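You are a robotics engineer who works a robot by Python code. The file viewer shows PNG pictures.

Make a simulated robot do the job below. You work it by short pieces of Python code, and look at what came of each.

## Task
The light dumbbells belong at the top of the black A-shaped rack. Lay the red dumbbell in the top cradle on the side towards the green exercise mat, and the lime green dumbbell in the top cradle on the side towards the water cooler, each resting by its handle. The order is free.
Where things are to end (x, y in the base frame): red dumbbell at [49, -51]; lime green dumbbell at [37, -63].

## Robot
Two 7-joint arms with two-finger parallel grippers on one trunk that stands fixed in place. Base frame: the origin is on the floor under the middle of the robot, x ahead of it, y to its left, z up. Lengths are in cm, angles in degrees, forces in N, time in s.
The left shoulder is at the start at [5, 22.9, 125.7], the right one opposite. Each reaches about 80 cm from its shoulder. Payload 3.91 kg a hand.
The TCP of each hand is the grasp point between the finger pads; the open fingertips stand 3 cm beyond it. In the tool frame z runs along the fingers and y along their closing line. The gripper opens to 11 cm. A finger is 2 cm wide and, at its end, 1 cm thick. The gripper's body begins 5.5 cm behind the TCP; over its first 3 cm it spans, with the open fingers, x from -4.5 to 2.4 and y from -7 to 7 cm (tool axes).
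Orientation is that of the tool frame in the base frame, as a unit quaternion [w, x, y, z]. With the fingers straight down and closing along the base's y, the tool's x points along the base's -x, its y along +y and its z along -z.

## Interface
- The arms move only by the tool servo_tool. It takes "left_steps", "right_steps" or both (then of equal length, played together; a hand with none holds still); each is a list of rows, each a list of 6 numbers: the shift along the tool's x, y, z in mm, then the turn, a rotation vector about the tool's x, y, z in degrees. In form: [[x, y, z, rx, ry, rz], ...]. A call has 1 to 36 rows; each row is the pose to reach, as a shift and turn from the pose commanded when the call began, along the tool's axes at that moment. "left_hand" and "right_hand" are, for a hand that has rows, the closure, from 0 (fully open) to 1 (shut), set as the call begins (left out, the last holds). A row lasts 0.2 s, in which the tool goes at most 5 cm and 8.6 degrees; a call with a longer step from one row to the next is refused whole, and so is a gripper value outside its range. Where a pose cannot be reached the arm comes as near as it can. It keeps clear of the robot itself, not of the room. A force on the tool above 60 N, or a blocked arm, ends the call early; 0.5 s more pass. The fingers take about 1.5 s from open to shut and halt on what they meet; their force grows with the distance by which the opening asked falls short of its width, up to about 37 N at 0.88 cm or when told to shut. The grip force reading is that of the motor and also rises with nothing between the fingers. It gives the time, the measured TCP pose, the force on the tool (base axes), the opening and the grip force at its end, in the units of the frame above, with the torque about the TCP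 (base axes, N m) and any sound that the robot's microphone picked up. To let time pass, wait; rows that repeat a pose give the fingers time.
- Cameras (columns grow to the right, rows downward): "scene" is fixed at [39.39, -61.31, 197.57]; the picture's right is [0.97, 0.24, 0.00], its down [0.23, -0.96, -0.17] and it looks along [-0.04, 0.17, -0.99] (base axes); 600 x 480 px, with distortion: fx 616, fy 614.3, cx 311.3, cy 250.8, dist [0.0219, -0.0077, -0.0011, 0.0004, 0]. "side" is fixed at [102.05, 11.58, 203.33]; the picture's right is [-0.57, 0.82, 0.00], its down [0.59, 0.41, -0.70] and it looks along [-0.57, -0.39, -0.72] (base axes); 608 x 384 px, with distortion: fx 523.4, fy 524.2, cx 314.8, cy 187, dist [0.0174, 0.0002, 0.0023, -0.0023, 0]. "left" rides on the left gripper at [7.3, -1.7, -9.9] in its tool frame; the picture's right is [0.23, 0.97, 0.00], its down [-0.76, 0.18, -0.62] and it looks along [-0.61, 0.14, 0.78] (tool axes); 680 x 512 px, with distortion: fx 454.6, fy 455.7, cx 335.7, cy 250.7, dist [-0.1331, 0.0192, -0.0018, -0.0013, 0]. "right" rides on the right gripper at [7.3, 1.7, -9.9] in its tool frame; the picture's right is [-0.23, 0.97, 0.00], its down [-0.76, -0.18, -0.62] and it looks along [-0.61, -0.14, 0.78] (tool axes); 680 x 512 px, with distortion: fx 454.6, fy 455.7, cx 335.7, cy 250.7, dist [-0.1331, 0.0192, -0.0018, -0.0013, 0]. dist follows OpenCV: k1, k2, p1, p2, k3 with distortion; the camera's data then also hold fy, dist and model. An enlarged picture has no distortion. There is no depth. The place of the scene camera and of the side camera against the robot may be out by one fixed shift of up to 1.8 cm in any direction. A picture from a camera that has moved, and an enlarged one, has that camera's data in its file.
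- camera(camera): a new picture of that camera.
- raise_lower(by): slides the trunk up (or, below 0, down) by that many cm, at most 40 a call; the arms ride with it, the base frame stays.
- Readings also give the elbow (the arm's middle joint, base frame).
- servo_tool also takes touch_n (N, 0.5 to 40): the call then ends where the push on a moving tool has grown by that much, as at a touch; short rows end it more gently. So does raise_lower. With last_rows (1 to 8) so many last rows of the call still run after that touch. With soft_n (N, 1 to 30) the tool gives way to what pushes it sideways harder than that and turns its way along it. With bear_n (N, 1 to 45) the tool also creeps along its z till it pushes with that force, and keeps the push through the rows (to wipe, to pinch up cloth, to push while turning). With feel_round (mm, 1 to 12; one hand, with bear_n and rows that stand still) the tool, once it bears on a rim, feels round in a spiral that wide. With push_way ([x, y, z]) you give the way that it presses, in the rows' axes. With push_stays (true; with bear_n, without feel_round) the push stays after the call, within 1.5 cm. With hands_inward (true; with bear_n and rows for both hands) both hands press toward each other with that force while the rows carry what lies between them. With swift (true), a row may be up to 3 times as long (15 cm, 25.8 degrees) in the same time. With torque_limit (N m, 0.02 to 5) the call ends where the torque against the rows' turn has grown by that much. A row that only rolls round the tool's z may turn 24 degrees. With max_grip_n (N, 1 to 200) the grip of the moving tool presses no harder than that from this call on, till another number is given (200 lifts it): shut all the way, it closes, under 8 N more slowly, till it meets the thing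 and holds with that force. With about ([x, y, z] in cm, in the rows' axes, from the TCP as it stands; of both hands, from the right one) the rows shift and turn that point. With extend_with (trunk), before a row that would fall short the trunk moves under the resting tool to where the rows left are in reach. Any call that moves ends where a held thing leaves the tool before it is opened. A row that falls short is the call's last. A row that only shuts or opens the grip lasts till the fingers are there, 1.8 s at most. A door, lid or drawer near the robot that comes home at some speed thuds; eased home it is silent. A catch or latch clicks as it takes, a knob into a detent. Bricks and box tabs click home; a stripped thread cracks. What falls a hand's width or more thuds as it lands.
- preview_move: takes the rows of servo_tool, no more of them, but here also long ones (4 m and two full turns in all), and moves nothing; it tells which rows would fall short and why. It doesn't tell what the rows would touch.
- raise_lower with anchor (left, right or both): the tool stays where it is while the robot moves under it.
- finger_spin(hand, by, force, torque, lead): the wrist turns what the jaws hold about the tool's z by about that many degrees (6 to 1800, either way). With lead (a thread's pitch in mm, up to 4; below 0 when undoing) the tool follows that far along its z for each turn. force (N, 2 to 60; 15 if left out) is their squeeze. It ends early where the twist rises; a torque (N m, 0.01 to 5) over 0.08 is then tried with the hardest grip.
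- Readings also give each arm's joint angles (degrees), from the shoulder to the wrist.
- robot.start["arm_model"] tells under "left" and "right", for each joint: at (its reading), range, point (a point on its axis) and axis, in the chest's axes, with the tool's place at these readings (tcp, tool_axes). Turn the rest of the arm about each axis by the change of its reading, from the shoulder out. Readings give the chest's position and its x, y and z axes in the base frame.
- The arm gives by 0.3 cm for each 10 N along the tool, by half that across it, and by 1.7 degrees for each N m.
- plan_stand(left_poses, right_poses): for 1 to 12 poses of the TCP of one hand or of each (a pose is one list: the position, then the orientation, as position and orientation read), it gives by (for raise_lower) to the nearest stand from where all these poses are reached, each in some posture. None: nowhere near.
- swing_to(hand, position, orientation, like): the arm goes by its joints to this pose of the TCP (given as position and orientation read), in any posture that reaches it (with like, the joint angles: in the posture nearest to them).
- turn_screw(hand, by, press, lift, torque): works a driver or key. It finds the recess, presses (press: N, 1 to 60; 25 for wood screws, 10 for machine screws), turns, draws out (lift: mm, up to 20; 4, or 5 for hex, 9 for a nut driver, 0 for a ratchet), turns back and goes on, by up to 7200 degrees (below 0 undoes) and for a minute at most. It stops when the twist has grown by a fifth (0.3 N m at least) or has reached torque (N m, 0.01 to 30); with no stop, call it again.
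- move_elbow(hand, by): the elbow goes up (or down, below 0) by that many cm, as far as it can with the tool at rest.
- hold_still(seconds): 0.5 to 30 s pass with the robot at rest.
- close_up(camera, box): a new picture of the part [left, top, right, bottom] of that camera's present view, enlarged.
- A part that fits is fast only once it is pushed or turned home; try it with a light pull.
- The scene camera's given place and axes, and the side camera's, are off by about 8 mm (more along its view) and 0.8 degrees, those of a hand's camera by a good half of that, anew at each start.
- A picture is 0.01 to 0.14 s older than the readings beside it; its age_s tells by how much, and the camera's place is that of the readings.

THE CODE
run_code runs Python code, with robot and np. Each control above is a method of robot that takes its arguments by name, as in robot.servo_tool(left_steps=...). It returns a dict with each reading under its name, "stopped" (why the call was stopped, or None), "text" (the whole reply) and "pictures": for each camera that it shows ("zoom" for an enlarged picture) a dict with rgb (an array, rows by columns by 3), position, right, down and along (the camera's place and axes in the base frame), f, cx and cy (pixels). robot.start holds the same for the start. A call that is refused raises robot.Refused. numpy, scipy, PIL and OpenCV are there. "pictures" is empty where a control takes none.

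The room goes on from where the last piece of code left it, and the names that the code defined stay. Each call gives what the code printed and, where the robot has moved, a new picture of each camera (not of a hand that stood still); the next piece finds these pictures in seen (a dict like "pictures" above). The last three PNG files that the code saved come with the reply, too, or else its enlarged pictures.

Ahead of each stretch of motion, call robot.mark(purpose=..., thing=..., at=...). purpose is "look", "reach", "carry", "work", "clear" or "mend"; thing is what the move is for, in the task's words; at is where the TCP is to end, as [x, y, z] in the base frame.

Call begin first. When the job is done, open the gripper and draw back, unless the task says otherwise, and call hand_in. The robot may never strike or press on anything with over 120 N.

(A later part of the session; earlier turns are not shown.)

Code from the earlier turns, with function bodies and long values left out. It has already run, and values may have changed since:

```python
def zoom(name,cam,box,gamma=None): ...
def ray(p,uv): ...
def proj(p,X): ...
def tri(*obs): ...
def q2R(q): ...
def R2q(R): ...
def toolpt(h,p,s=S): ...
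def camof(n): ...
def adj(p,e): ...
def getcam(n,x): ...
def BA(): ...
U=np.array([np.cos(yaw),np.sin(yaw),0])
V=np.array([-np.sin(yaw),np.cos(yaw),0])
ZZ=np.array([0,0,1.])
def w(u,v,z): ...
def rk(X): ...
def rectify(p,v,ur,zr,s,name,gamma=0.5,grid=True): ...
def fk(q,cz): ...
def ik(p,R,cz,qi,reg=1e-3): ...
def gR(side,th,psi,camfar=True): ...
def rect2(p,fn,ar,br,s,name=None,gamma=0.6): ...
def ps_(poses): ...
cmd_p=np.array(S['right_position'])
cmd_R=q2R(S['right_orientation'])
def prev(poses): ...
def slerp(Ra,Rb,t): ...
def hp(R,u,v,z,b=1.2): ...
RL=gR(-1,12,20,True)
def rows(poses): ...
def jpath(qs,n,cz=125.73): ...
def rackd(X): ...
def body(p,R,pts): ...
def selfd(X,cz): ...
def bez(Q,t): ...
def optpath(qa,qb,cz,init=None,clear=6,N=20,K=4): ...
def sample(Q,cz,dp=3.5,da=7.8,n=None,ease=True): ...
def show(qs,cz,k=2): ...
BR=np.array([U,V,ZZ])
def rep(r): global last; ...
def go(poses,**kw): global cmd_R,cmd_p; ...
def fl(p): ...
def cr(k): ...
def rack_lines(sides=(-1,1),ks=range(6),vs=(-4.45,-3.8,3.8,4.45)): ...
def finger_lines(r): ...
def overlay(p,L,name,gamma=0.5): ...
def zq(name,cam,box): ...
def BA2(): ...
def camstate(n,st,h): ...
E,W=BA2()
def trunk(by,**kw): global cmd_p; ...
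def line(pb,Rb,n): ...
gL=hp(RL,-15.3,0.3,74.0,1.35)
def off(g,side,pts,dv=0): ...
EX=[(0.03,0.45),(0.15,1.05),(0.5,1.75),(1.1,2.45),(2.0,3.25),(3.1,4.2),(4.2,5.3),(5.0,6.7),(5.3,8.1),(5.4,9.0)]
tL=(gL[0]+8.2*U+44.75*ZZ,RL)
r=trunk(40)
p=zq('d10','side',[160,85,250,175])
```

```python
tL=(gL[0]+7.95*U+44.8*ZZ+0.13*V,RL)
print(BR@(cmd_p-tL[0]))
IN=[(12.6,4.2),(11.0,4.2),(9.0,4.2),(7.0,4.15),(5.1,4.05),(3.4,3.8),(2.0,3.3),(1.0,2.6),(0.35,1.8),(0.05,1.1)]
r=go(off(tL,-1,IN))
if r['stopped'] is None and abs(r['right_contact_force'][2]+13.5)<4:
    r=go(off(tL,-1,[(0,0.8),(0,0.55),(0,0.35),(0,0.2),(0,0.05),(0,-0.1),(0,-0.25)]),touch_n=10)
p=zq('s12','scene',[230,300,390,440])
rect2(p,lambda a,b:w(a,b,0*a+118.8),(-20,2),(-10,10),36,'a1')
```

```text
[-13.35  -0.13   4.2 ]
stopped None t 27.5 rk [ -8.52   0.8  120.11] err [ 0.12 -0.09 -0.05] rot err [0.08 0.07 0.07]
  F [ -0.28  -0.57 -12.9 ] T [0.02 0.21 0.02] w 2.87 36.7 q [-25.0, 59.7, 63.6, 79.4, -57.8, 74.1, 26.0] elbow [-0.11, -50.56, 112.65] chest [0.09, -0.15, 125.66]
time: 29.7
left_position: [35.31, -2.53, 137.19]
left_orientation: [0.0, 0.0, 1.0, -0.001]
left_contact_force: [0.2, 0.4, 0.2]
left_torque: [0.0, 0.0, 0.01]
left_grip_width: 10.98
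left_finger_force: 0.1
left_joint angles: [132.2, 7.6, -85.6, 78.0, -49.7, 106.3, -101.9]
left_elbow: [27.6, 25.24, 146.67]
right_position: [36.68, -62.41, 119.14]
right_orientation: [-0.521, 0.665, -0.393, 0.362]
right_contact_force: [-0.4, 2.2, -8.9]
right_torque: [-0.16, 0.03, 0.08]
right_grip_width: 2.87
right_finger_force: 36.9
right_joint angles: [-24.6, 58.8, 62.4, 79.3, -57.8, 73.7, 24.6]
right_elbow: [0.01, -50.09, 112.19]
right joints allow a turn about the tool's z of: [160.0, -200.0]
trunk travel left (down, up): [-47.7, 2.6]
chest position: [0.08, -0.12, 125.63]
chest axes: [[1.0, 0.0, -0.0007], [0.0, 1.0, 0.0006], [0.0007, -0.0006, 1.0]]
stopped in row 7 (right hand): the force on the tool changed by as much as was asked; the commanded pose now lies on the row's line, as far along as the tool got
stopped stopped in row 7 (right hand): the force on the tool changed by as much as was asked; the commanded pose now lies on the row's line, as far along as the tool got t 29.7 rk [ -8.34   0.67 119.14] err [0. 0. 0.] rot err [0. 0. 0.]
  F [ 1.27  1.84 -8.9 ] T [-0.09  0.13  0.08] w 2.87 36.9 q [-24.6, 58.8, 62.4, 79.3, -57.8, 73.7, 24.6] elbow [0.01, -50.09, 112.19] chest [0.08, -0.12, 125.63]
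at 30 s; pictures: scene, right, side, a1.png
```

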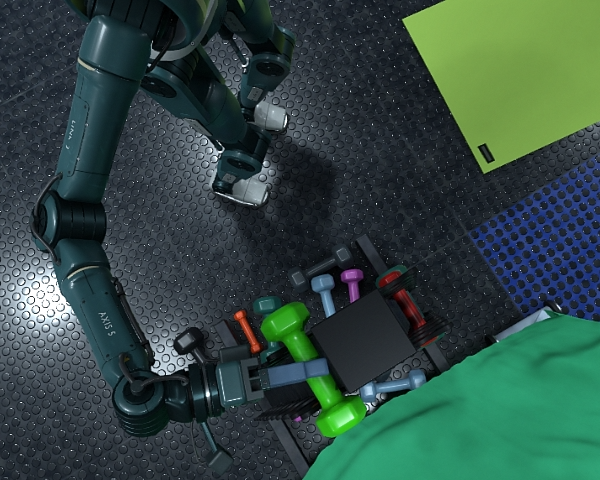

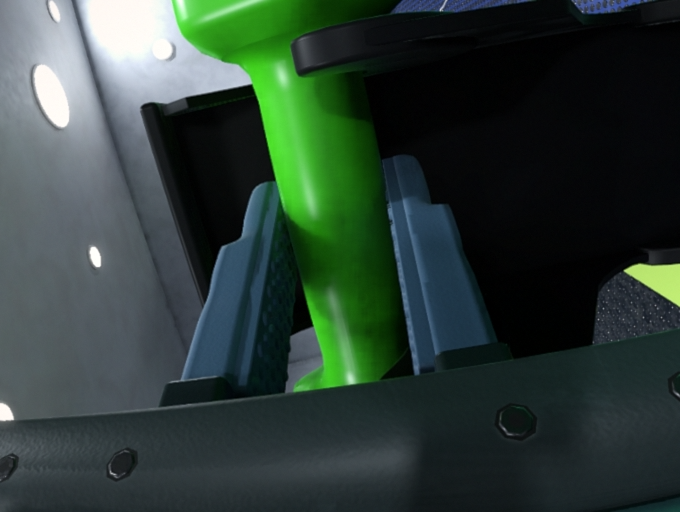

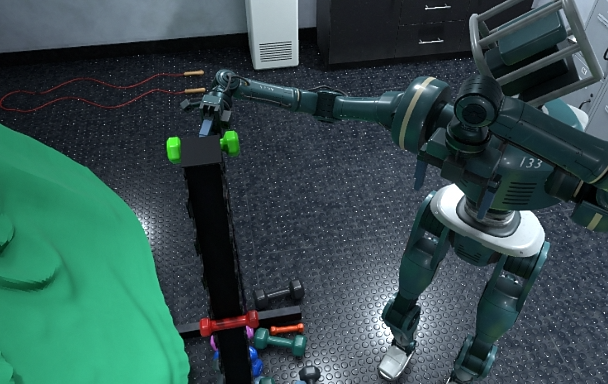

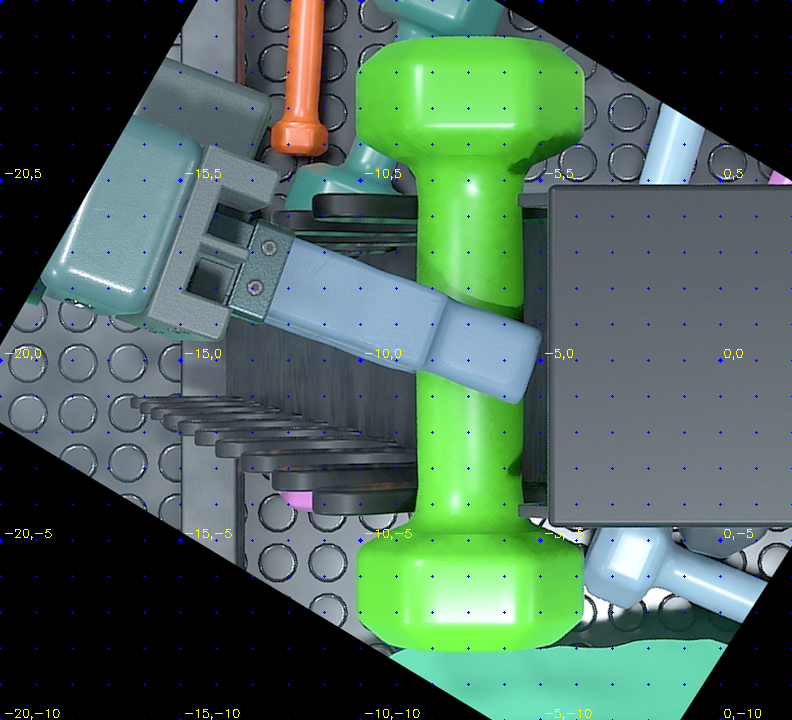

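```python
cmd_p=tL[0]+ZZ*(119.14-tL[0][2]);cmd_R=RL
qn=np.array(last['right_joint angles'])
back=[(cmd_p-o*U+z*ZZ+v*V,RL) for o,z,v in[(0.8,0.17,0.05),(2.3,0.5,0.2),(4.2,0.9,0.4),(6.3,1.5,0.7)]]
qa,e=ik(*back[-1],125.73,qn);print(qa,e)
TR={}
for cf,qi in [(False,[73,-9,41,29,-121,-100,2]),(True,[77,-12,60,30,41,96,5])]:
    R=gR(1,12,25,cf);pR=hp(R,20.7,0.1,115.1,1.35)
    qb,e=ik(*pR,125.73,np.array(qi,float));print(qb,e)
    init=np.array([qa+(qb-qa)*t for t in np.linspace(0,1,6)[1:-1]])
    init[:,3]+=np.array([20,70,80,30]);init[:,0]+=np.array([0,0,15,15]);init[:,2]-=np.array([0,10,40,30]);init[:,1]+=np.array([15,5,0,-5])
    Q=optpath(qa,qb,125.73,init=init,clear=5.5);qs=sample(Q,125.73,dp=4.0);print(len(qs));show(qs,125.73)
    TR[cf]=(Q,pR)
```

```text
[-27.17  60.27  72.05  70.32 -57.53  84.38  22.  ] 6.419394149914922e-05
[  71.66   -9.8    40.67   31.84 -121.36  -99.14    1.1 ] 4.518250571159913e-05
cost 376.0475210587514
26
[-31.  60.  75.  72. -55.  82.  22.] [-15.8   1.7 121.9] clr 1.2 29.1
[-40.  57.  84.  78. -47.  69.  21.] [-17.9   2.2 127.8] clr 4.1 28.6
[-43.  56.  87.  87. -40.  52.  19.] [-17.3   2.7 134.1] clr 8.0 28.1
[-38.  54.  83.  97. -34.  33.  15.] [-14.8   3.5 139.1] clr 8.2 27.7
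[-27.  53.  73. 108. -30.  12.   7.] [-11.5   4.6 142.6] clr 5.6 27.4
[-10.  52.  56. 119. -28. -13.  -4.] [ -7.4   5.8 144.5] clr 4.6 26.7
[ 11.  47.  33. 126. -30. -40. -19.] [ -2.5   6.7 144.1] clr 5.7 24.5
[ 29.  39.  13. 126. -38. -62. -30.] [  2.7   6.2 141.8] clr 5.4 19.5
[ 41.  28.  -0. 119. -51. -76. -35.] [  8.    4.9 138.6] clr 5.2 13.9
[ 48.  15.  -5. 105. -67. -85. -34.] [ 12.9   3.8 134.7] clr 5.5 9.7
[ 53.   3.  -1.  86. -84. -90. -27.] [ 16.7   3.  129.8] clr 5.0 10.2
[  59.   -7.   11.   63. -102.  -94.  -15.] [ 19.7   1.9 123.3] clr 5.7 12.4
[  68.  -10.   33.   39. -118.  -98.   -2.] [ 21.5   0.9 116.6] clr 6.0 12.3
[  72.  -10.   41.   32. -121.  -99.    1.] [ 21.9   0.7 115.4] clr 6.0 10.9
[ 75.67 -13.08  59.85  31.87  40.74  95.07   4.55] 3.404151908217914e-05
cost 440.89355388261765
30
[-27.  59.  75.  71. -57.  86.  23.] [-15.9   2.5 121.8] clr 1.1 29.0
[-25.  55.  85.  76. -53.  87.  27.] [-18.2   6.3 127.2] clr 3.9 27.9
[-19.  50.  87.  87. -46.  80.  32.] [-17.6  10.1 132.6] clr 6.4 26.3
[-11.  44.  83.  98. -39.  70.  34.] [-14.9  13.7 136.5] clr 7.4 24.3
[ -4.  37.  75. 109. -31.  58.  31.] [-11.2  17.1 139. ] clr 6.7 21.7
[  3.  30.  65. 119. -24.  48.  24.] [ -7.2  20.2 140.5] clr 5.2 18.5
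[ 11.  22.  52. 126. -15.  41.  12.] [ -3.1  22.5 141.1] clr 5.1 14.3
[ 18.  12.  37. 127.  -6.  40.  -3.] [  1.1  23.5 141. ] clr 5.4 9.3
[ 25.   4.  25. 121.   3.  46. -18.] [  5.4  22.4 140.2] clr 4.9 5.7
[ 32.  -3.  17. 109.  12.  57. -28.] [ 10.   19.4 138.4] clr 6.2 4.8
[ 40.  -7.  13.  92.  21.  71. -31.] [ 14.8  15.2 135.1] clr 5.1 6.3
[ 49. -10.  15.  72.  30.  86. -27.] [ 18.6  10.4 130.4] clr 5.9 9.0
[ 60. -12.  25.  51.  37.  98. -16.] [ 20.5   6.3 125. ] clr 5.0 11.8
[ 69. -12.  40.  37.  41. 102.  -4.] [ 21.1   3.3 120.4] clr 5.4 11.5
[ 75. -13.  56.  32.  41.  97.   4.] [ 21.7   1.2 116.4] clr 6.0 9.2
[ 76. -13.  60.  32.  41.  95.   5.] [ 21.9   0.7 115.4] clr 6.0 8.8
at 30 s; pictures: none, as the robot has not moved
```

```python
Q,pR=TR[True];RR=pR[1]
def sample2(Q,cz,n,Rref,dp=4.0,da=7.8):
    global cmd_R
    ts=np.linspace(0,1,201);F=[fk(q,cz)[:2] for q in bez(Q,ts)]
    rw=np.array(rows(F));d=np.diff(rw,axis=0)
    c=((np.linalg.norm(d[:,:3],axis=1)/10/dp)**4+(np.linalg.norm(d[:,3:],axis=1)/da)**4)**.25;c=np.r_[0,np.cumsum(c)]
    st=np.ones(n);st[0]=.7;st[1]=.9;st[-1]=.45;st[-2]=.8
    return bez(Q,np.interp(np.cumsum(st)/st.sum()*c[-1],c,ts))
qs=sample2(Q,125.73,32,RL)
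path2=back+[fk(q,125.73)[:2] for q in qs];path2[-1]=pR
rw=np.array(rows(path2));d=np.diff(rw,axis=0);print(np.linalg.norm(d[:,3:],axis=1),np.linalg.norm(d[:,:3],axis=1))
prev(path2)
gRh=hp(RR,14.75,0.15,113.85,1.35)
prev(path2[1::2]+[gRh]+off(gRh,1,EX[2::2]+[EX[-1],(-4,9),(-8,4.8),(0,6.5)]))
```

```text
[0.   0.   0.   3.46 5.3  6.64 7.06 7.25 7.35 7.4  7.44 7.48 7.53 7.58
 7.63 7.69 7.73 7.76 7.76 7.71 7.6  7.45 7.29 7.13 6.99 6.91 6.89 6.97
 7.15 7.38 7.56 7.68 7.73 6.2  3.49] [15.43 19.52 22.05 27.19 33.19 34.01 31.43 29.75 28.75 28.11 27.59 27.03
 26.35 25.48 24.42 23.15 21.81 20.83 20.93 22.49 24.92 27.38 29.41 30.93
 31.97 32.58 32.68 32.11 30.68 28.38 25.59 23.13 21.68 17.05  9.64]
every row is in reach
every row is in reach
at 30 s; pictures: scene, side
```

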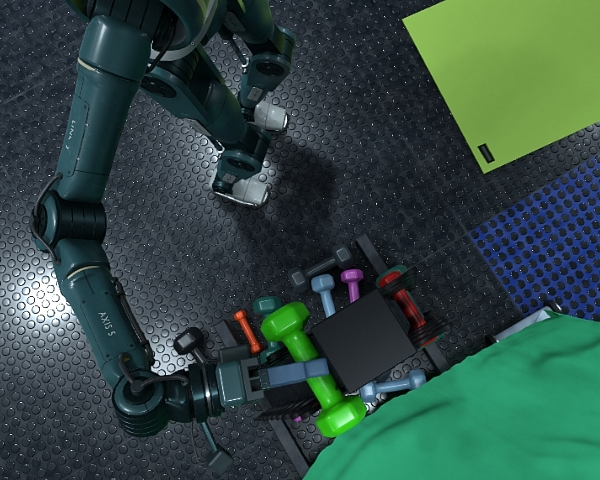

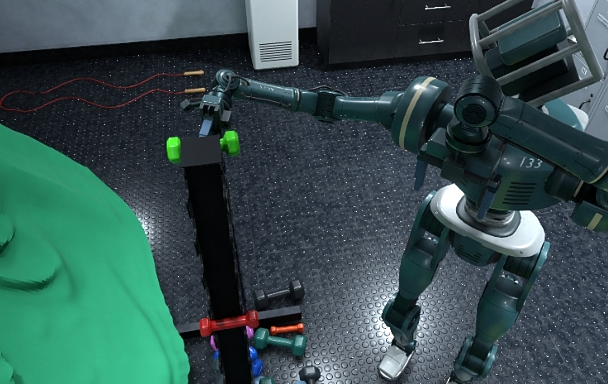

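```python
robot.mark(purpose='clear',thing='lime green dumbbell',at=fl(back[-1][0]))
r=go([(cmd_p,cmd_R)],right_hand=0.53)
p=zq('s13','scene',[230,300,390,440])
rect2(p,lambda a,b:w(a,b,0*a+118.8),(-20,2),(-10,10),36,'a1')
```

```text
stopped None t 31.7 rk [ -8.44   0.55 118.97] err [ 0.16 -0.35 -0.17] rot err [-0.07 -0.04  0.05]
  F [0.35 0.92 0.7 ] T [-0.04  0.01  0.01] w 5.2 0.1 q [-24.4, 58.9, 61.9, 78.7, -57.6, 73.6, 24.1] elbow [-0.17, -50.26, 112.11] chest [0.01, -0.02, 125.76]
at 32 s; pictures: scene, right, side, a1.png
```

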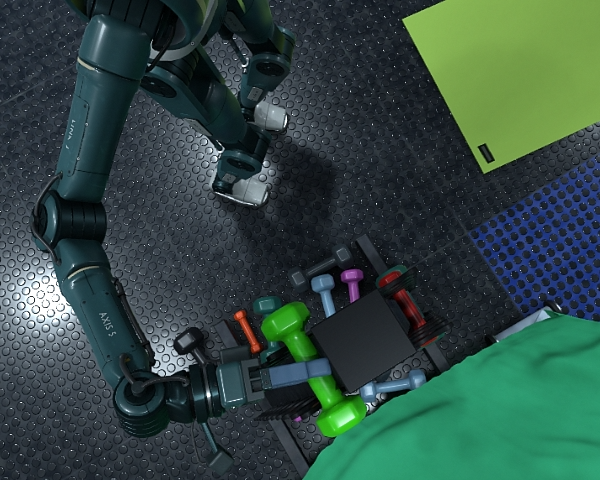

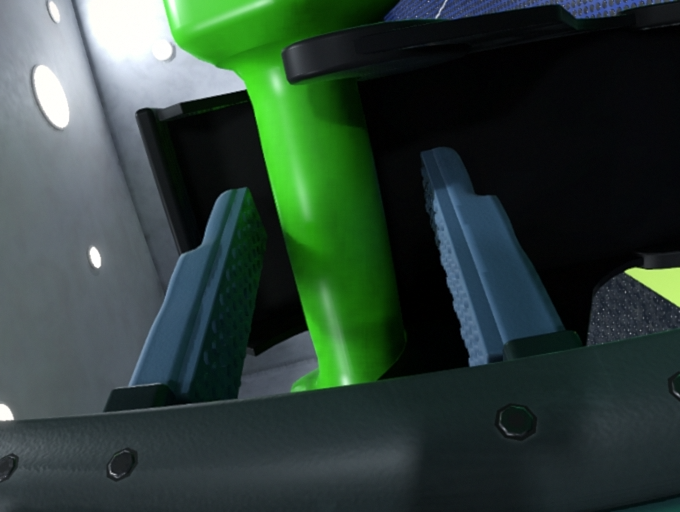

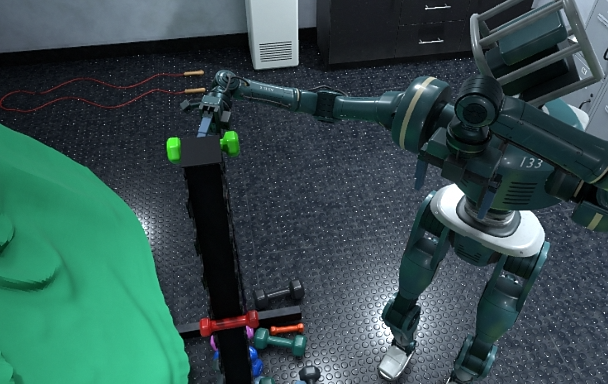

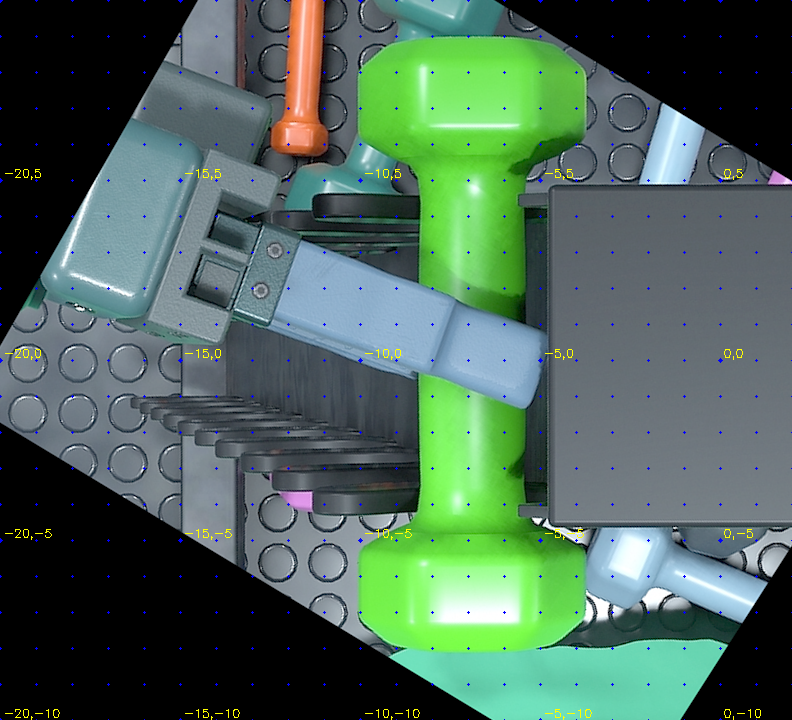

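```python
cmd_p=cmd_p-0.17*ZZ
path2=[(p-0.17*ZZ,R) for p,R in back]+path2[4:]
if 'every row' in prev(path2)['text']:
    robot.mark(purpose='reach',thing='red dumbbell',at=fl(gRh[0]-40*ZZ))
    r=go(path2)
    p=zq('s14','scene',[230,200,560,450])
    rect2(p,lambda a,b:w(a,b,0*a+118.8),(-12,26),(-10,10),28,'a1')
    overlay(zq('r12','right',[130,0,620,400]),finger_lines(last),'a2',0.4)
```

```text
every row is in reach
stopped None t 39.5 rk [ 21.94   0.51 115.44] err [ 0.04 -0.16  0.09] rot err [ 0.02 -0.18 -0.14]
  F [-0.57  0.28  0.  ] T [ 0.05 -0.01  0.01] w 5.2 0.1 q [72.5, -9.4, 41.8, 30.4, 57.8, 99.3, 1.9] elbow [34.63, -18.99, 117.79] chest [0.0, 0.0, 125.78]
at 39 s; pictures: scene, right, side, a1.png, a2.png
```

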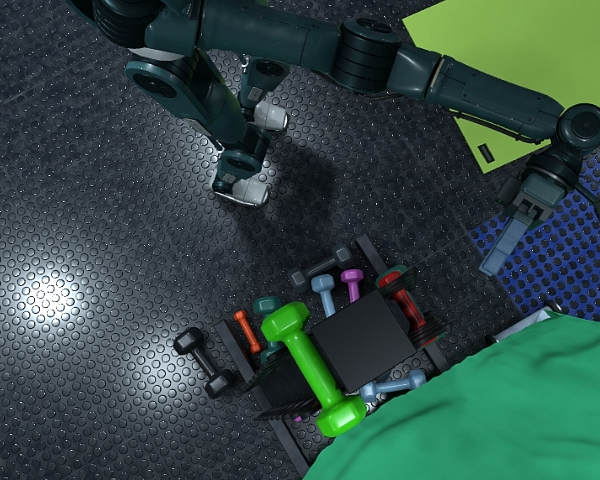

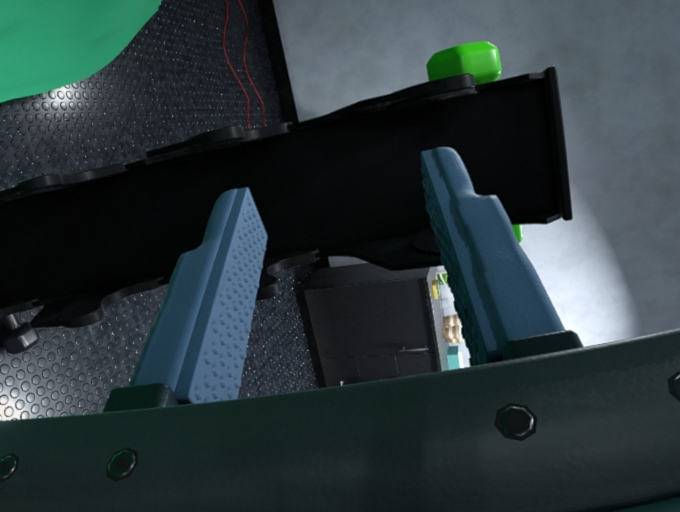

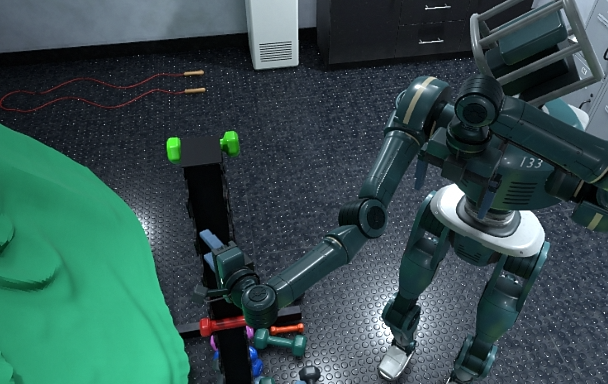

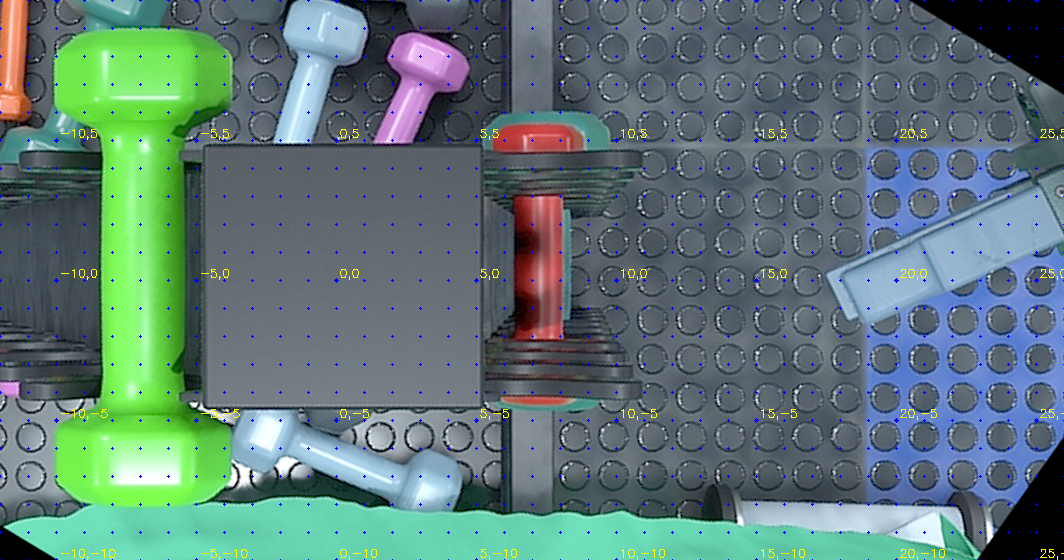

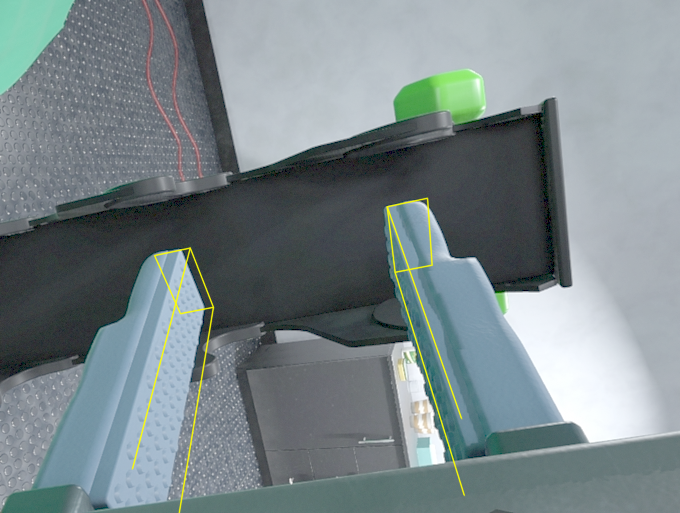

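```python
rD=last
rect2(getcam('r12',E),lambda a,b:w(0*a+10.3,a,b),(-10,10),(104,126),30,'a3',0.45)
r=trunk(-40)
rE=last
p=zq('r13','right',[100,0,590,400])
print(rk(camstate('r13',rE,'right')['right_position']),rk(cmd_p))
rect2(p,lambda a,b:w(0*a+14.7,a,b),(-10,10),(67,82),40,'a1',0.5)
p=zq('s15','scene',[365,235,485,355])
overlay(p,finger_lines(last),'a2')
```

```text
stopped None t 44.5 rk [21.82  0.45 75.39] err [-0.07 -0.22  0.04] rot err [ 0.14 -0.09  0.03]
  F [-0.28  0.42 -0.4 ] T [-0.01 -0.02  0.  ] w 5.2 0.1 q [72.9, -9.8, 43.5, 30.5, 56.1, 99.0, 1.9] elbow [34.81, -18.92, 77.91] chest [0.02, 0.02, 85.62]
[21.98  0.46 75.44] [21.9   0.67 75.35]
at 44 s; pictures: scene, right, left, side, a3.png, a1.png, a2.png
```

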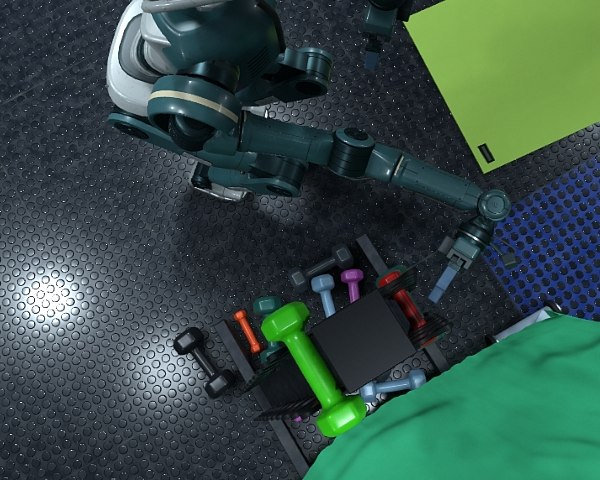

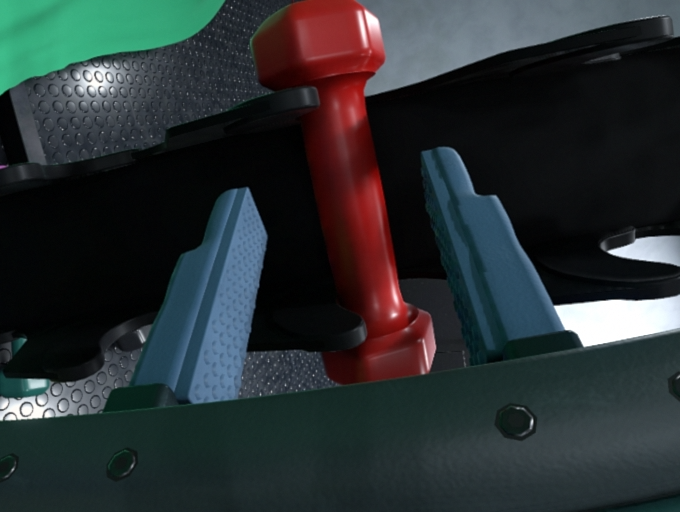

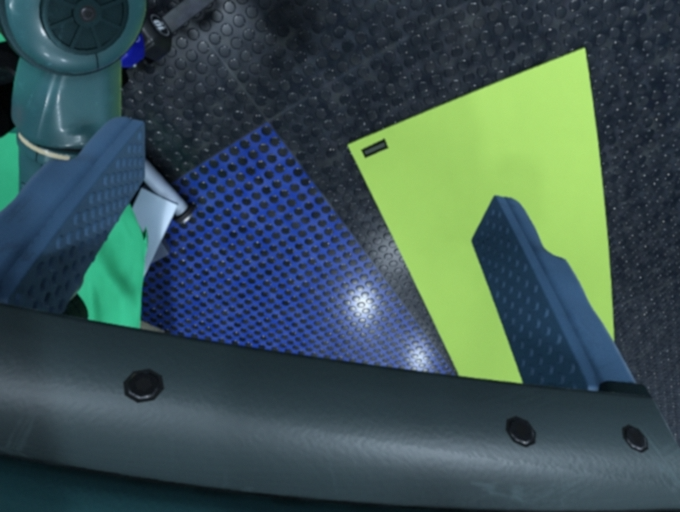

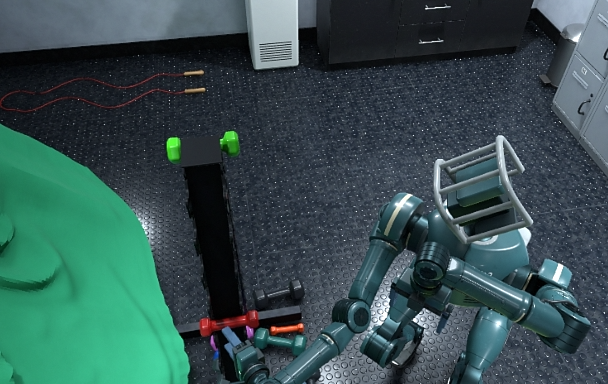

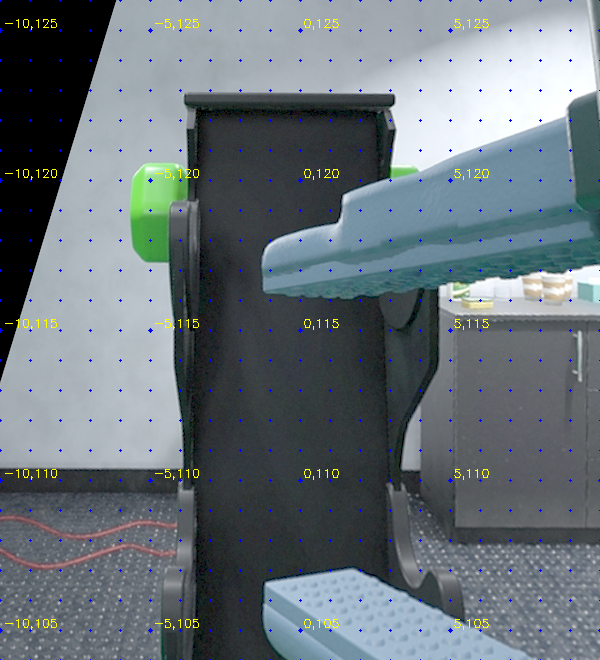

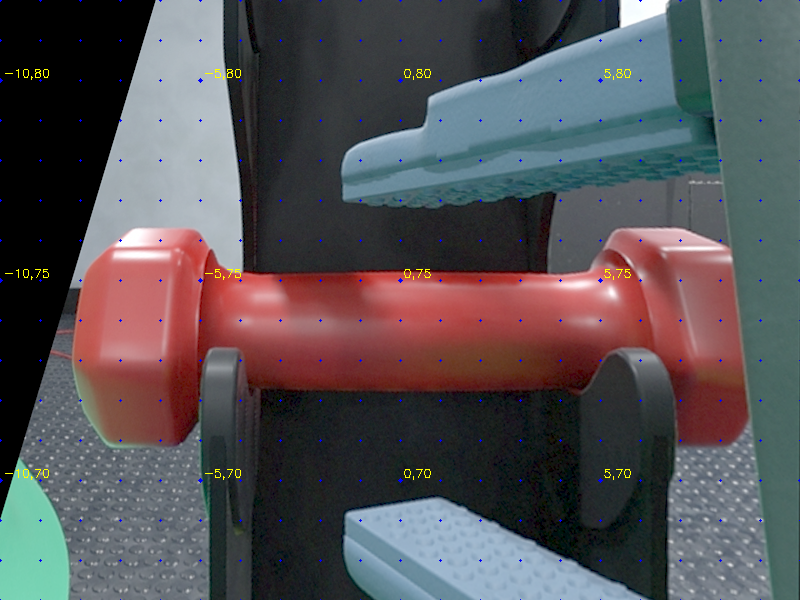

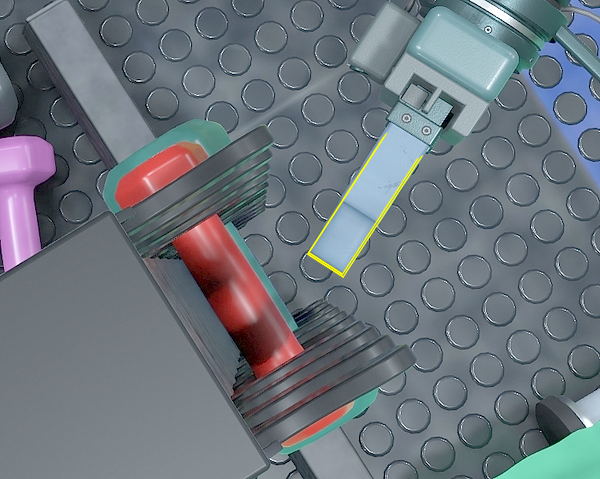

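```python
gRd=hp(RR,14.75,0.3,73.77,1.35)
robot.mark(purpose='reach',thing='red dumbbell',at=fl(gRd[0]))
r=go(line(*gRd,7),touch_n=7)
if r['stopped'] is None:
    r=go([gRd],right_hand=1.0)
    overlay(zq('s16','scene',[365,235,485,355]),finger_lines(last),'a3')
    prev(off(gRd,1,EX))
```

```text
stopped None t 47.4 rk [15.92  0.74 74.12] err [-0.03 -0.13  0.1 ] rot err [ 0.16 -0.09 -0.13]
  F [0.42 0.42 0.9 ] T [ 0.03 -0.03  0.03] w 5.2 0.1 q [62.5, -14.4, 43.7, 55.2, 56.3, 87.5, -7.5] elbow [32.64, -16.49, 72.83] chest [0.01, 0.02, 85.65]
stopped None t 48.2 rk [15.93  0.76 74.08] err [-0.02 -0.11  0.06] rot err [ 0.2  -0.16 -0.14]
  F [ 0.99  1.13 -0.6 ] T [ 0.02 -0.04  0.02] w 2.63 37.2 q [62.5, -14.4, 43.8, 55.3, 56.3, 87.5, -7.5] elbow [32.64, -16.49, 72.83] chest [0.02, 0.02, 85.65]
every row is in reach
at 48 s; pictures: scene, right, side, a3.png
```

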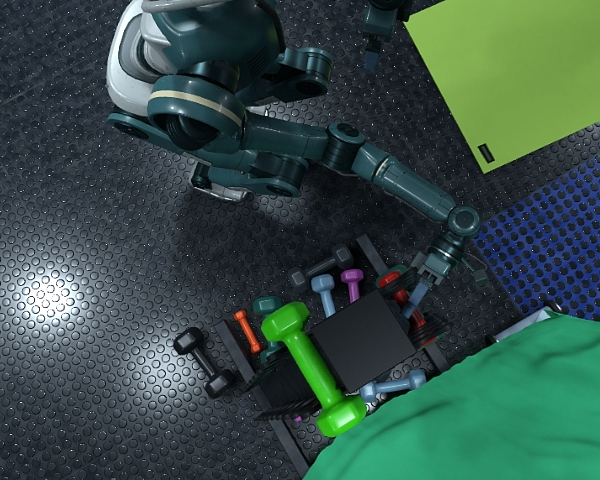

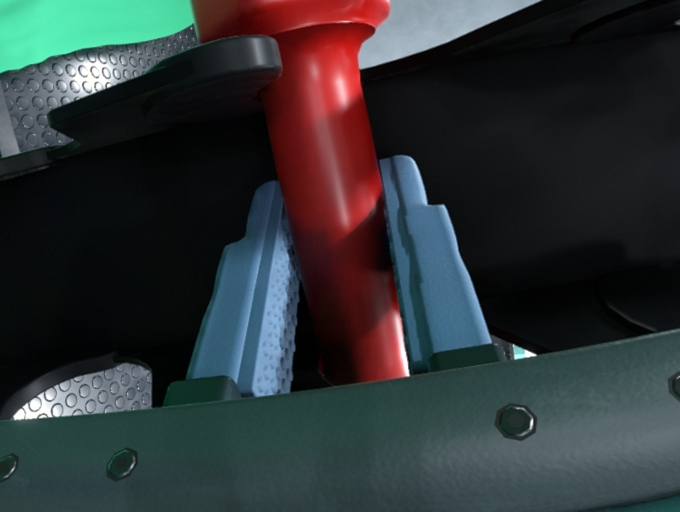

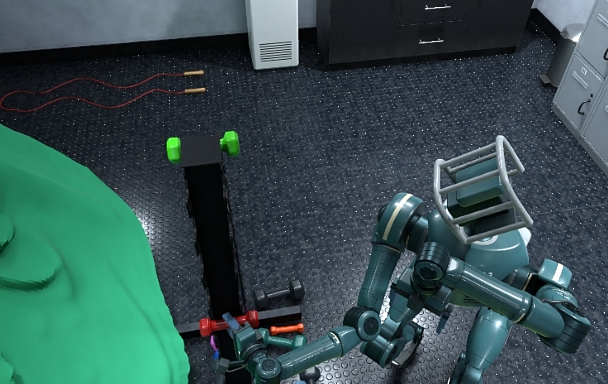

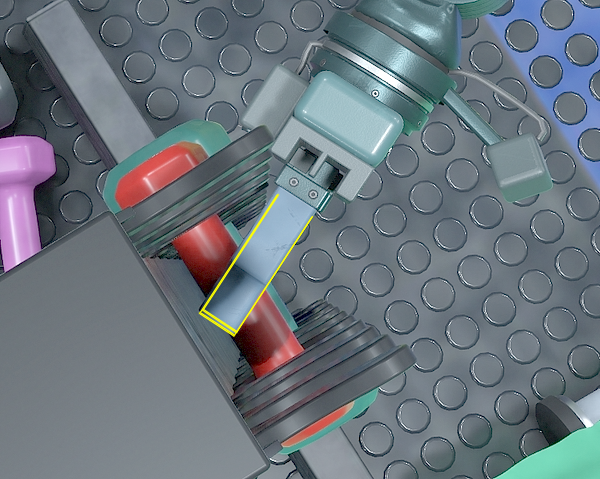

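```python
imG=seen['right']['rgb'].copy()
tR=(gRd[0]-8.1*U+44.8*ZZ,RR)
robot.mark(purpose='carry',thing='red dumbbell',at=fl(tR[0]))
r=go(off(gRd,1,[(o*0.98,z+0.08) for o,z in EX]))
F=BR@np.array(r['right_contact_force'])
if r['stopped'] is None and abs(F[2]+8.9)<2.5 and np.linalg.norm(F[:2])<2.5 and np.linalg.norm(np.array(r['right_position'])-cmd_p)<0.6 and abs(r['right_grip_width']-2.63)<0.1:
    r=trunk(40)
    p=zq('s17','scene',[330,190,560,380])
    rect2(p,lambda a,b:w(a,b,0*a+122.7),(2,27),(-10,10),36,'a1')
    p=zq('r14','right',[100,0,590,400])
    rect2(p,lambda a,b:w(0*a+20.0,a,b),(-10,10),(115,130),40,'a2',0.5)
```

```text
stopped None t 50.6 rk [21.23  0.64 83.26] err [-0.01 -0.23  0.16] rot err [ 0.2  -0.16 -0.14]
  F [ 0.92  0.64 -8.9 ] T [ 0.05 -0.15  0.03] w 2.63 36.9 q [77.5, -11.8, 42.2, 38.1, 54.0, 97.7, -8.9] elbow [35.21, -17.88, 80.72] chest [0.05, -0.01, 85.65]
stopped None t 56.0 rk [ 21.45   0.59 123.04] err [ 0.21 -0.28 -0.06] rot err [-0.07 -0.05 -0.15]
  F [ 0.71 -0.71 -9.3 ] T [ 0.05 -0.09 -0.03] w 2.63 36.8 q [77.3, -11.8, 42.3, 37.9, 53.8, 97.5, -8.5] elbow [35.28, -18.14, 120.47] chest [0.07, -0.09, 125.68]
at 56 s; pictures: scene, right, left, side, a1.png, a2.png
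```

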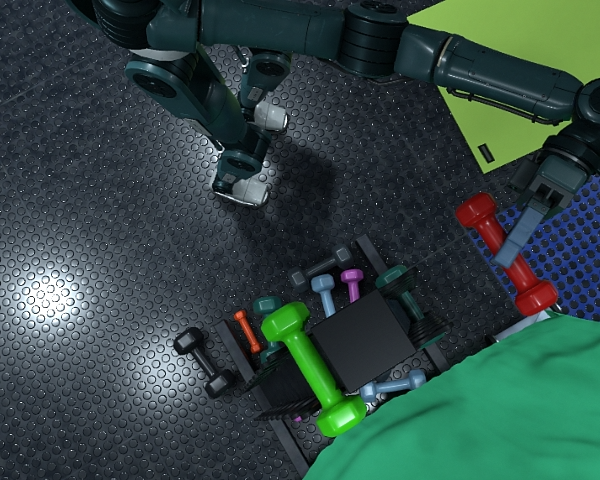

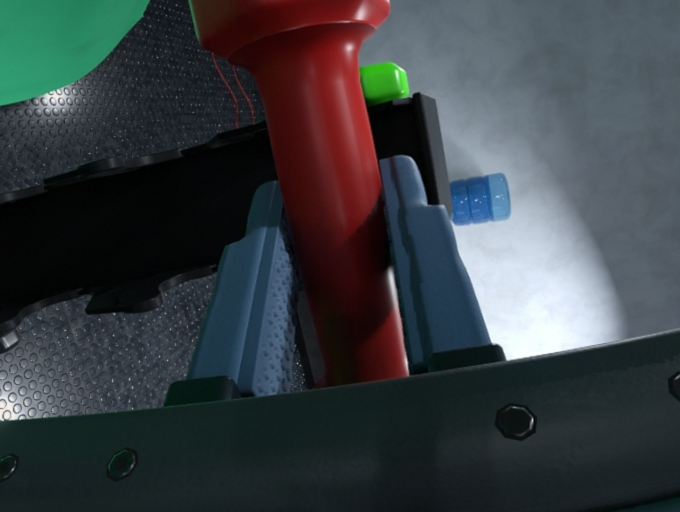

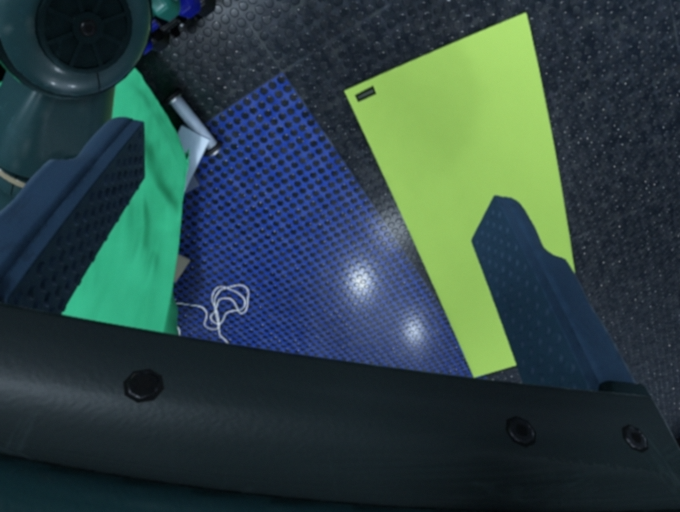

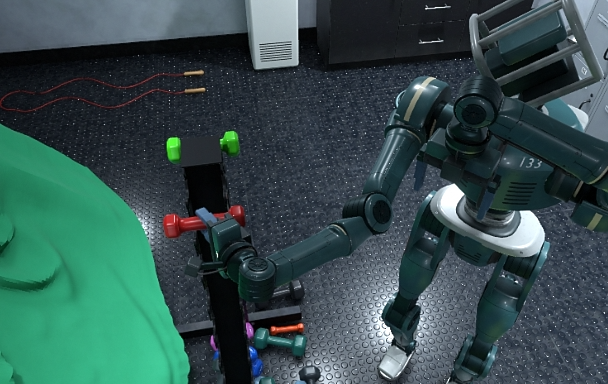

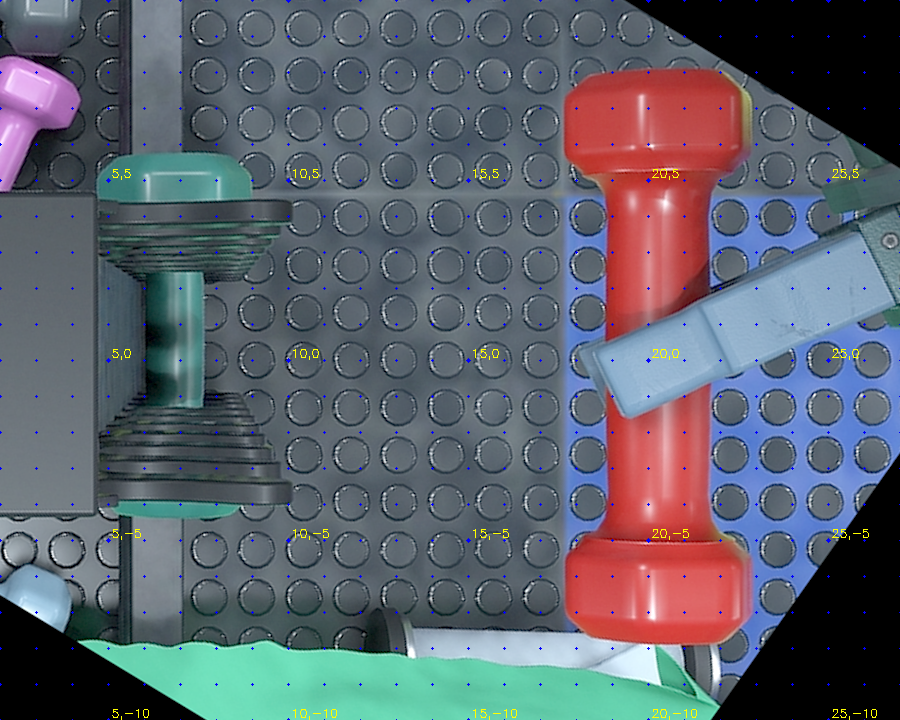

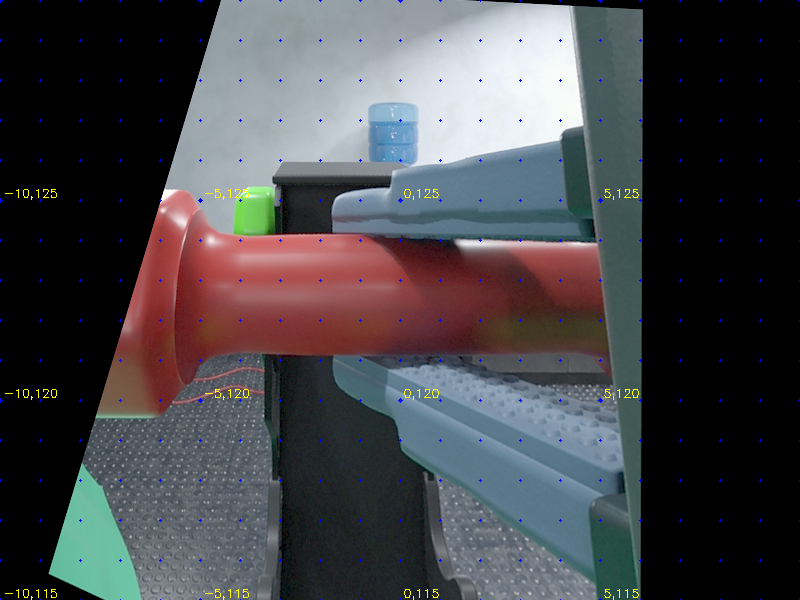

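```python
tR=(gRd[0]-8.2*U+44.9*ZZ,RR)
print(BR@(cmd_p-tR[0]))
DN=[(0,0.8),(0,0.55),(0,0.35),(0,0.2),(0,0.05),(0,-0.1),(0,-0.25),(0,-0.4)]
if 'every row' in prev(off(tR,1,IN+DN))['text']:
    r=go(off(tR,1,IN))
    if r['stopped'] is None and abs(r['right_contact_force'][2]+9)<3:
        r=go(off(tR,1,DN),touch_n=8)
p=zq('s18','scene',[280,240,480,410])
rect2(p,lambda a,b:w(a,b,0*a+118.7),(-2,20),(-10,10),36,'a1')
```

```text
[13.49  0.    4.18]
every row is in reach
stopped None t 59.0 rk [  7.96   0.53 120.12] err [ 0.16 -0.34  0.1 ] rot err [-0.07 -0.05 -0.15]
  F [ 0.57 -1.13 -9.  ] T [ 0.03 -0.1  -0.02] w 2.63 37.0 q [62.2, -15.2, 45.4, 75.7, 57.7, 75.3, -23.2] elbow [32.5, -16.15, 112.8] chest [0.07, -0.1, 125.68]
time: 61.4
left_position: [35.14, -2.59, 137.26]
left_orientation: [0.0, 0.0, 1.0, -0.001]
left_contact_force: [-0.3, -0.3, -0.4]
left_torque: [-0.06, 0.0, 0.0]
left_grip_width: 10.98
left_finger_force: 0.0
left_joint angles: [132.2, 7.6, -85.5, 78.0, -49.7, 106.3, -101.8]
left_elbow: [28.05, 24.91, 146.54]
right_position: [48.01, -51.08, 119.03]
right_orientation: [0.632, 0.753, -0.165, -0.081]
right_contact_force: [0.6, -1.2, -5.8]
right_torque: [0.1, 0.0, 0.0]
right_grip_width: 2.63
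right_finger_force: 37.0
right_joint angles: [60.9, -15.4, 45.8, 76.0, 57.9, 75.0, -22.3]
right_elbow: [31.92, -16.19, 112.14]
right joints allow a turn about the tool's z of: [200.0, -160.0]
trunk travel left (down, up): [-47.7, 2.6]
chest position: [0.03, -0.09, 125.67]
chest axes: [[1.0, 0.0, -0.0004], [0.0, 1.0, 0.0007], [0.0004, -0.0007, 1.0]]
stopped in row 8 (right hand): the force on the tool changed by as much as was asked; the commanded pose now lies on the row's line, as far along as the tool got
stopped stopped in row 8 (right hand): the force on the tool changed by as much as was asked; the commanded pose now lies on the row's line, as far along as the tool got t 61.4 rk [  7.69   0.67 119.03] err [0. 0. 0.] rot err [0. 0. 0.]
  F [-0.42 -1.27 -5.8 ] T [ 0.07 -0.07  0.  ] w 2.63 37.0 q [60.9, -15.4, 45.8, 76.0, 57.9, 75.0, -22.3] elbow [31.92, -16.19, 112.14] chest [0.03, -0.09, 125.67]
at 61 s; pictures: scene, right, side, a1.png
```

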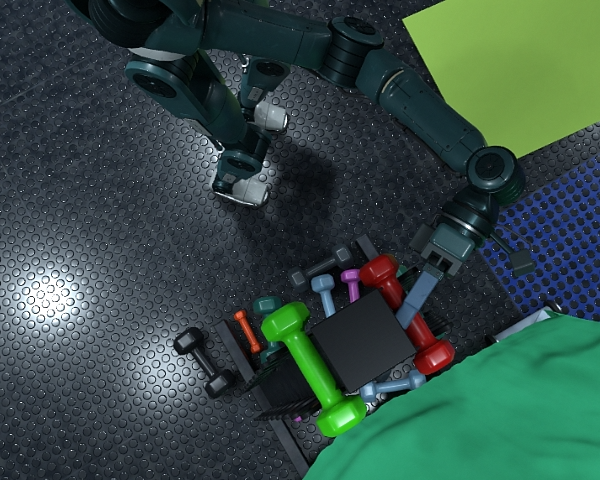

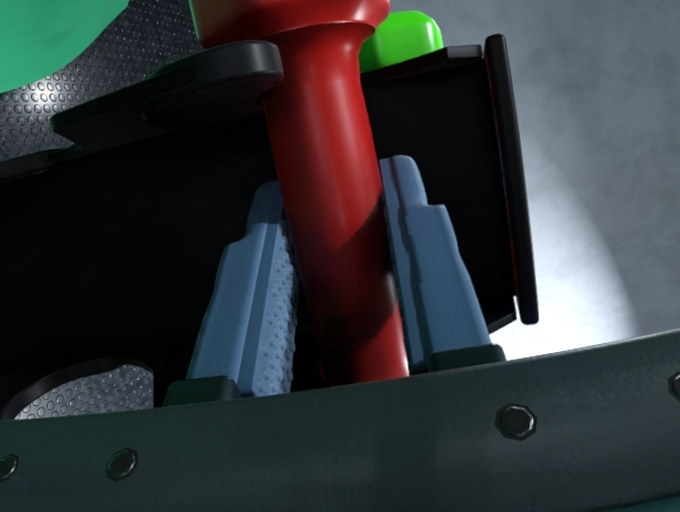

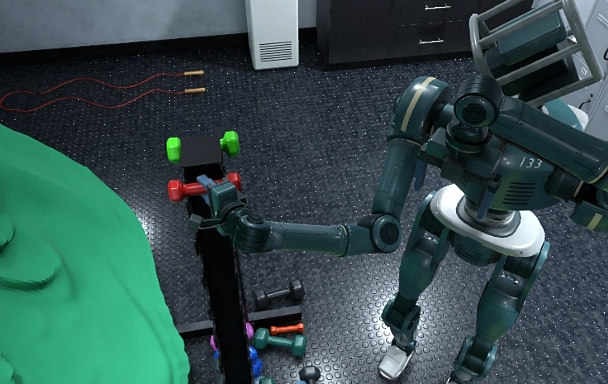

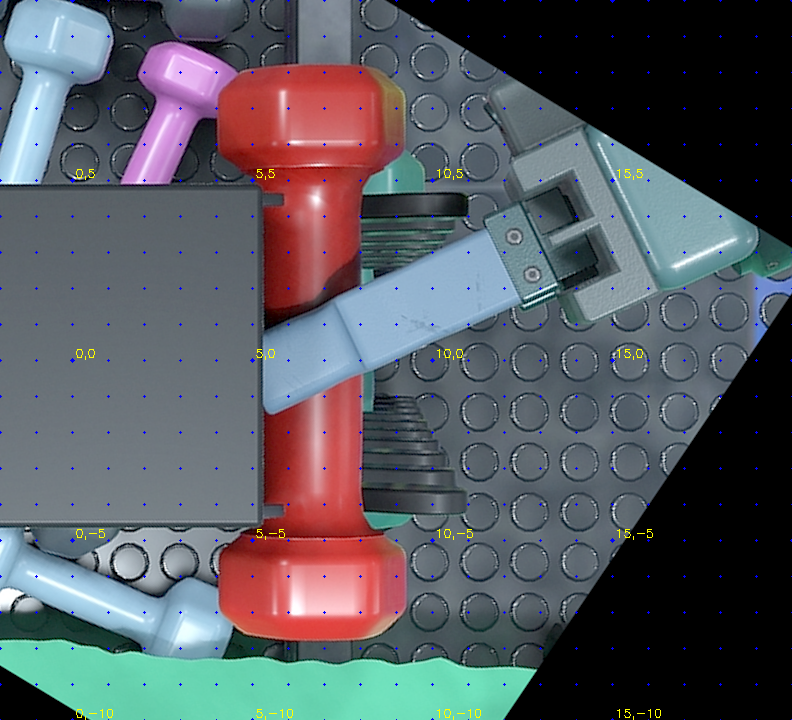

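```python
cmd_R=RR;cmd_p=tR[0].copy()
endp=tR[0]+13*U+4*ZZ+4.5*V
robot.mark(purpose='clear',thing='red dumbbell',at=fl(endp))
r=go([(cmd_p,cmd_R)],right_hand=0.55)
if r['stopped'] is None and np.linalg.norm(r['right_contact_force'])<3:
    b0=cmd_p.copy()
    r=go([(b0+o*U+z*ZZ+v*V,RR) for o,z,v in[(0.7,0.15,0.02),(2.0,0.43,0.08),(3.6,0.8,0.2),(5.2,1.15,0.4)]])
    r=go([(b0+o*U+z*ZZ+v*V,RR) for o,z,v in[(6.8,1.6,0.8),(8.7,2.2,1.6),(10.6,2.9,2.7),(12.2,3.6,3.8),(13,4,4.5)]],right_hand=0.0)
p=zq('s19','scene',[230,235,480,445])
rect2(p,lambda a,b:w(a,b,0*a+118.7),(-14,14),(-10,10),32,'a1')
zoom('d11','side',[150,120,270,215],0.5)
print(w(6.6,0.2,118.7),w(-6.9,0.45,118.8))
```

```text
stopped None t 63.0 rk [  7.78   0.54 118.95] err [ 0.03 -0.33  0.03] rot err [ 0.06  0.04 -0.14]
  F [ 0.35 -0.07  0.  ] T [ 0.01  0.01 -0.04] w 4.95 0.0 q [60.8, -15.2, 45.9, 75.8, 58.0, 75.0, -22.1] elbow [32.2, -15.99, 111.84] chest [0.07, 0.03, 125.67]
stopped None t 64.2 rk [ 12.97   1.16 119.95] err [ 0.02 -0.11 -0.12] rot err [-0.07 -0.05 -0.15]
  F [-0.64  0.07  0.  ] T [0.01 0.01 0.  ] w 4.95 0.0 q [63.2, -14.6, 40.2, 66.5, 58.5, 84.1, -19.2] elbow [32.62, -16.17, 113.38] chest [-0.03, 0.02, 125.7]
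stopped None t 65.6 rk [ 20.76   5.09 122.93] err [ 0.01 -0.28  0.01] rot err [ 0.06  0.04 -0.14]
  F [-0.14 -0.28 -0.1 ] T [ 0.03  0.   -0.01] w 10.99 0.1 q [67.5, -18.7, 33.3, 57.7, 57.2, 96.6, -17.9] elbow [33.08, -14.01, 115.78] chest [-0.02, -0.02, 125.58]
d11 (384, 608, 3) {'position': array([102.05,  11.58, 203.33]), 'right': array([-0.57,  0.82,  0.  ]), 'down': array([ 0.59,  0.41, -0.7 ]), 'along': array([-0.57, -0.39, -0.72]), 'f': 2119.0, 'cx': 726.9, 'cy': 270.9, 'age_s': 0.096}
[ 47.58 -52.18 118.7 ] [ 37.85 -61.55 118.8 ]
at 66 s; pictures: scene, right, side, a1.png, d11.png
```

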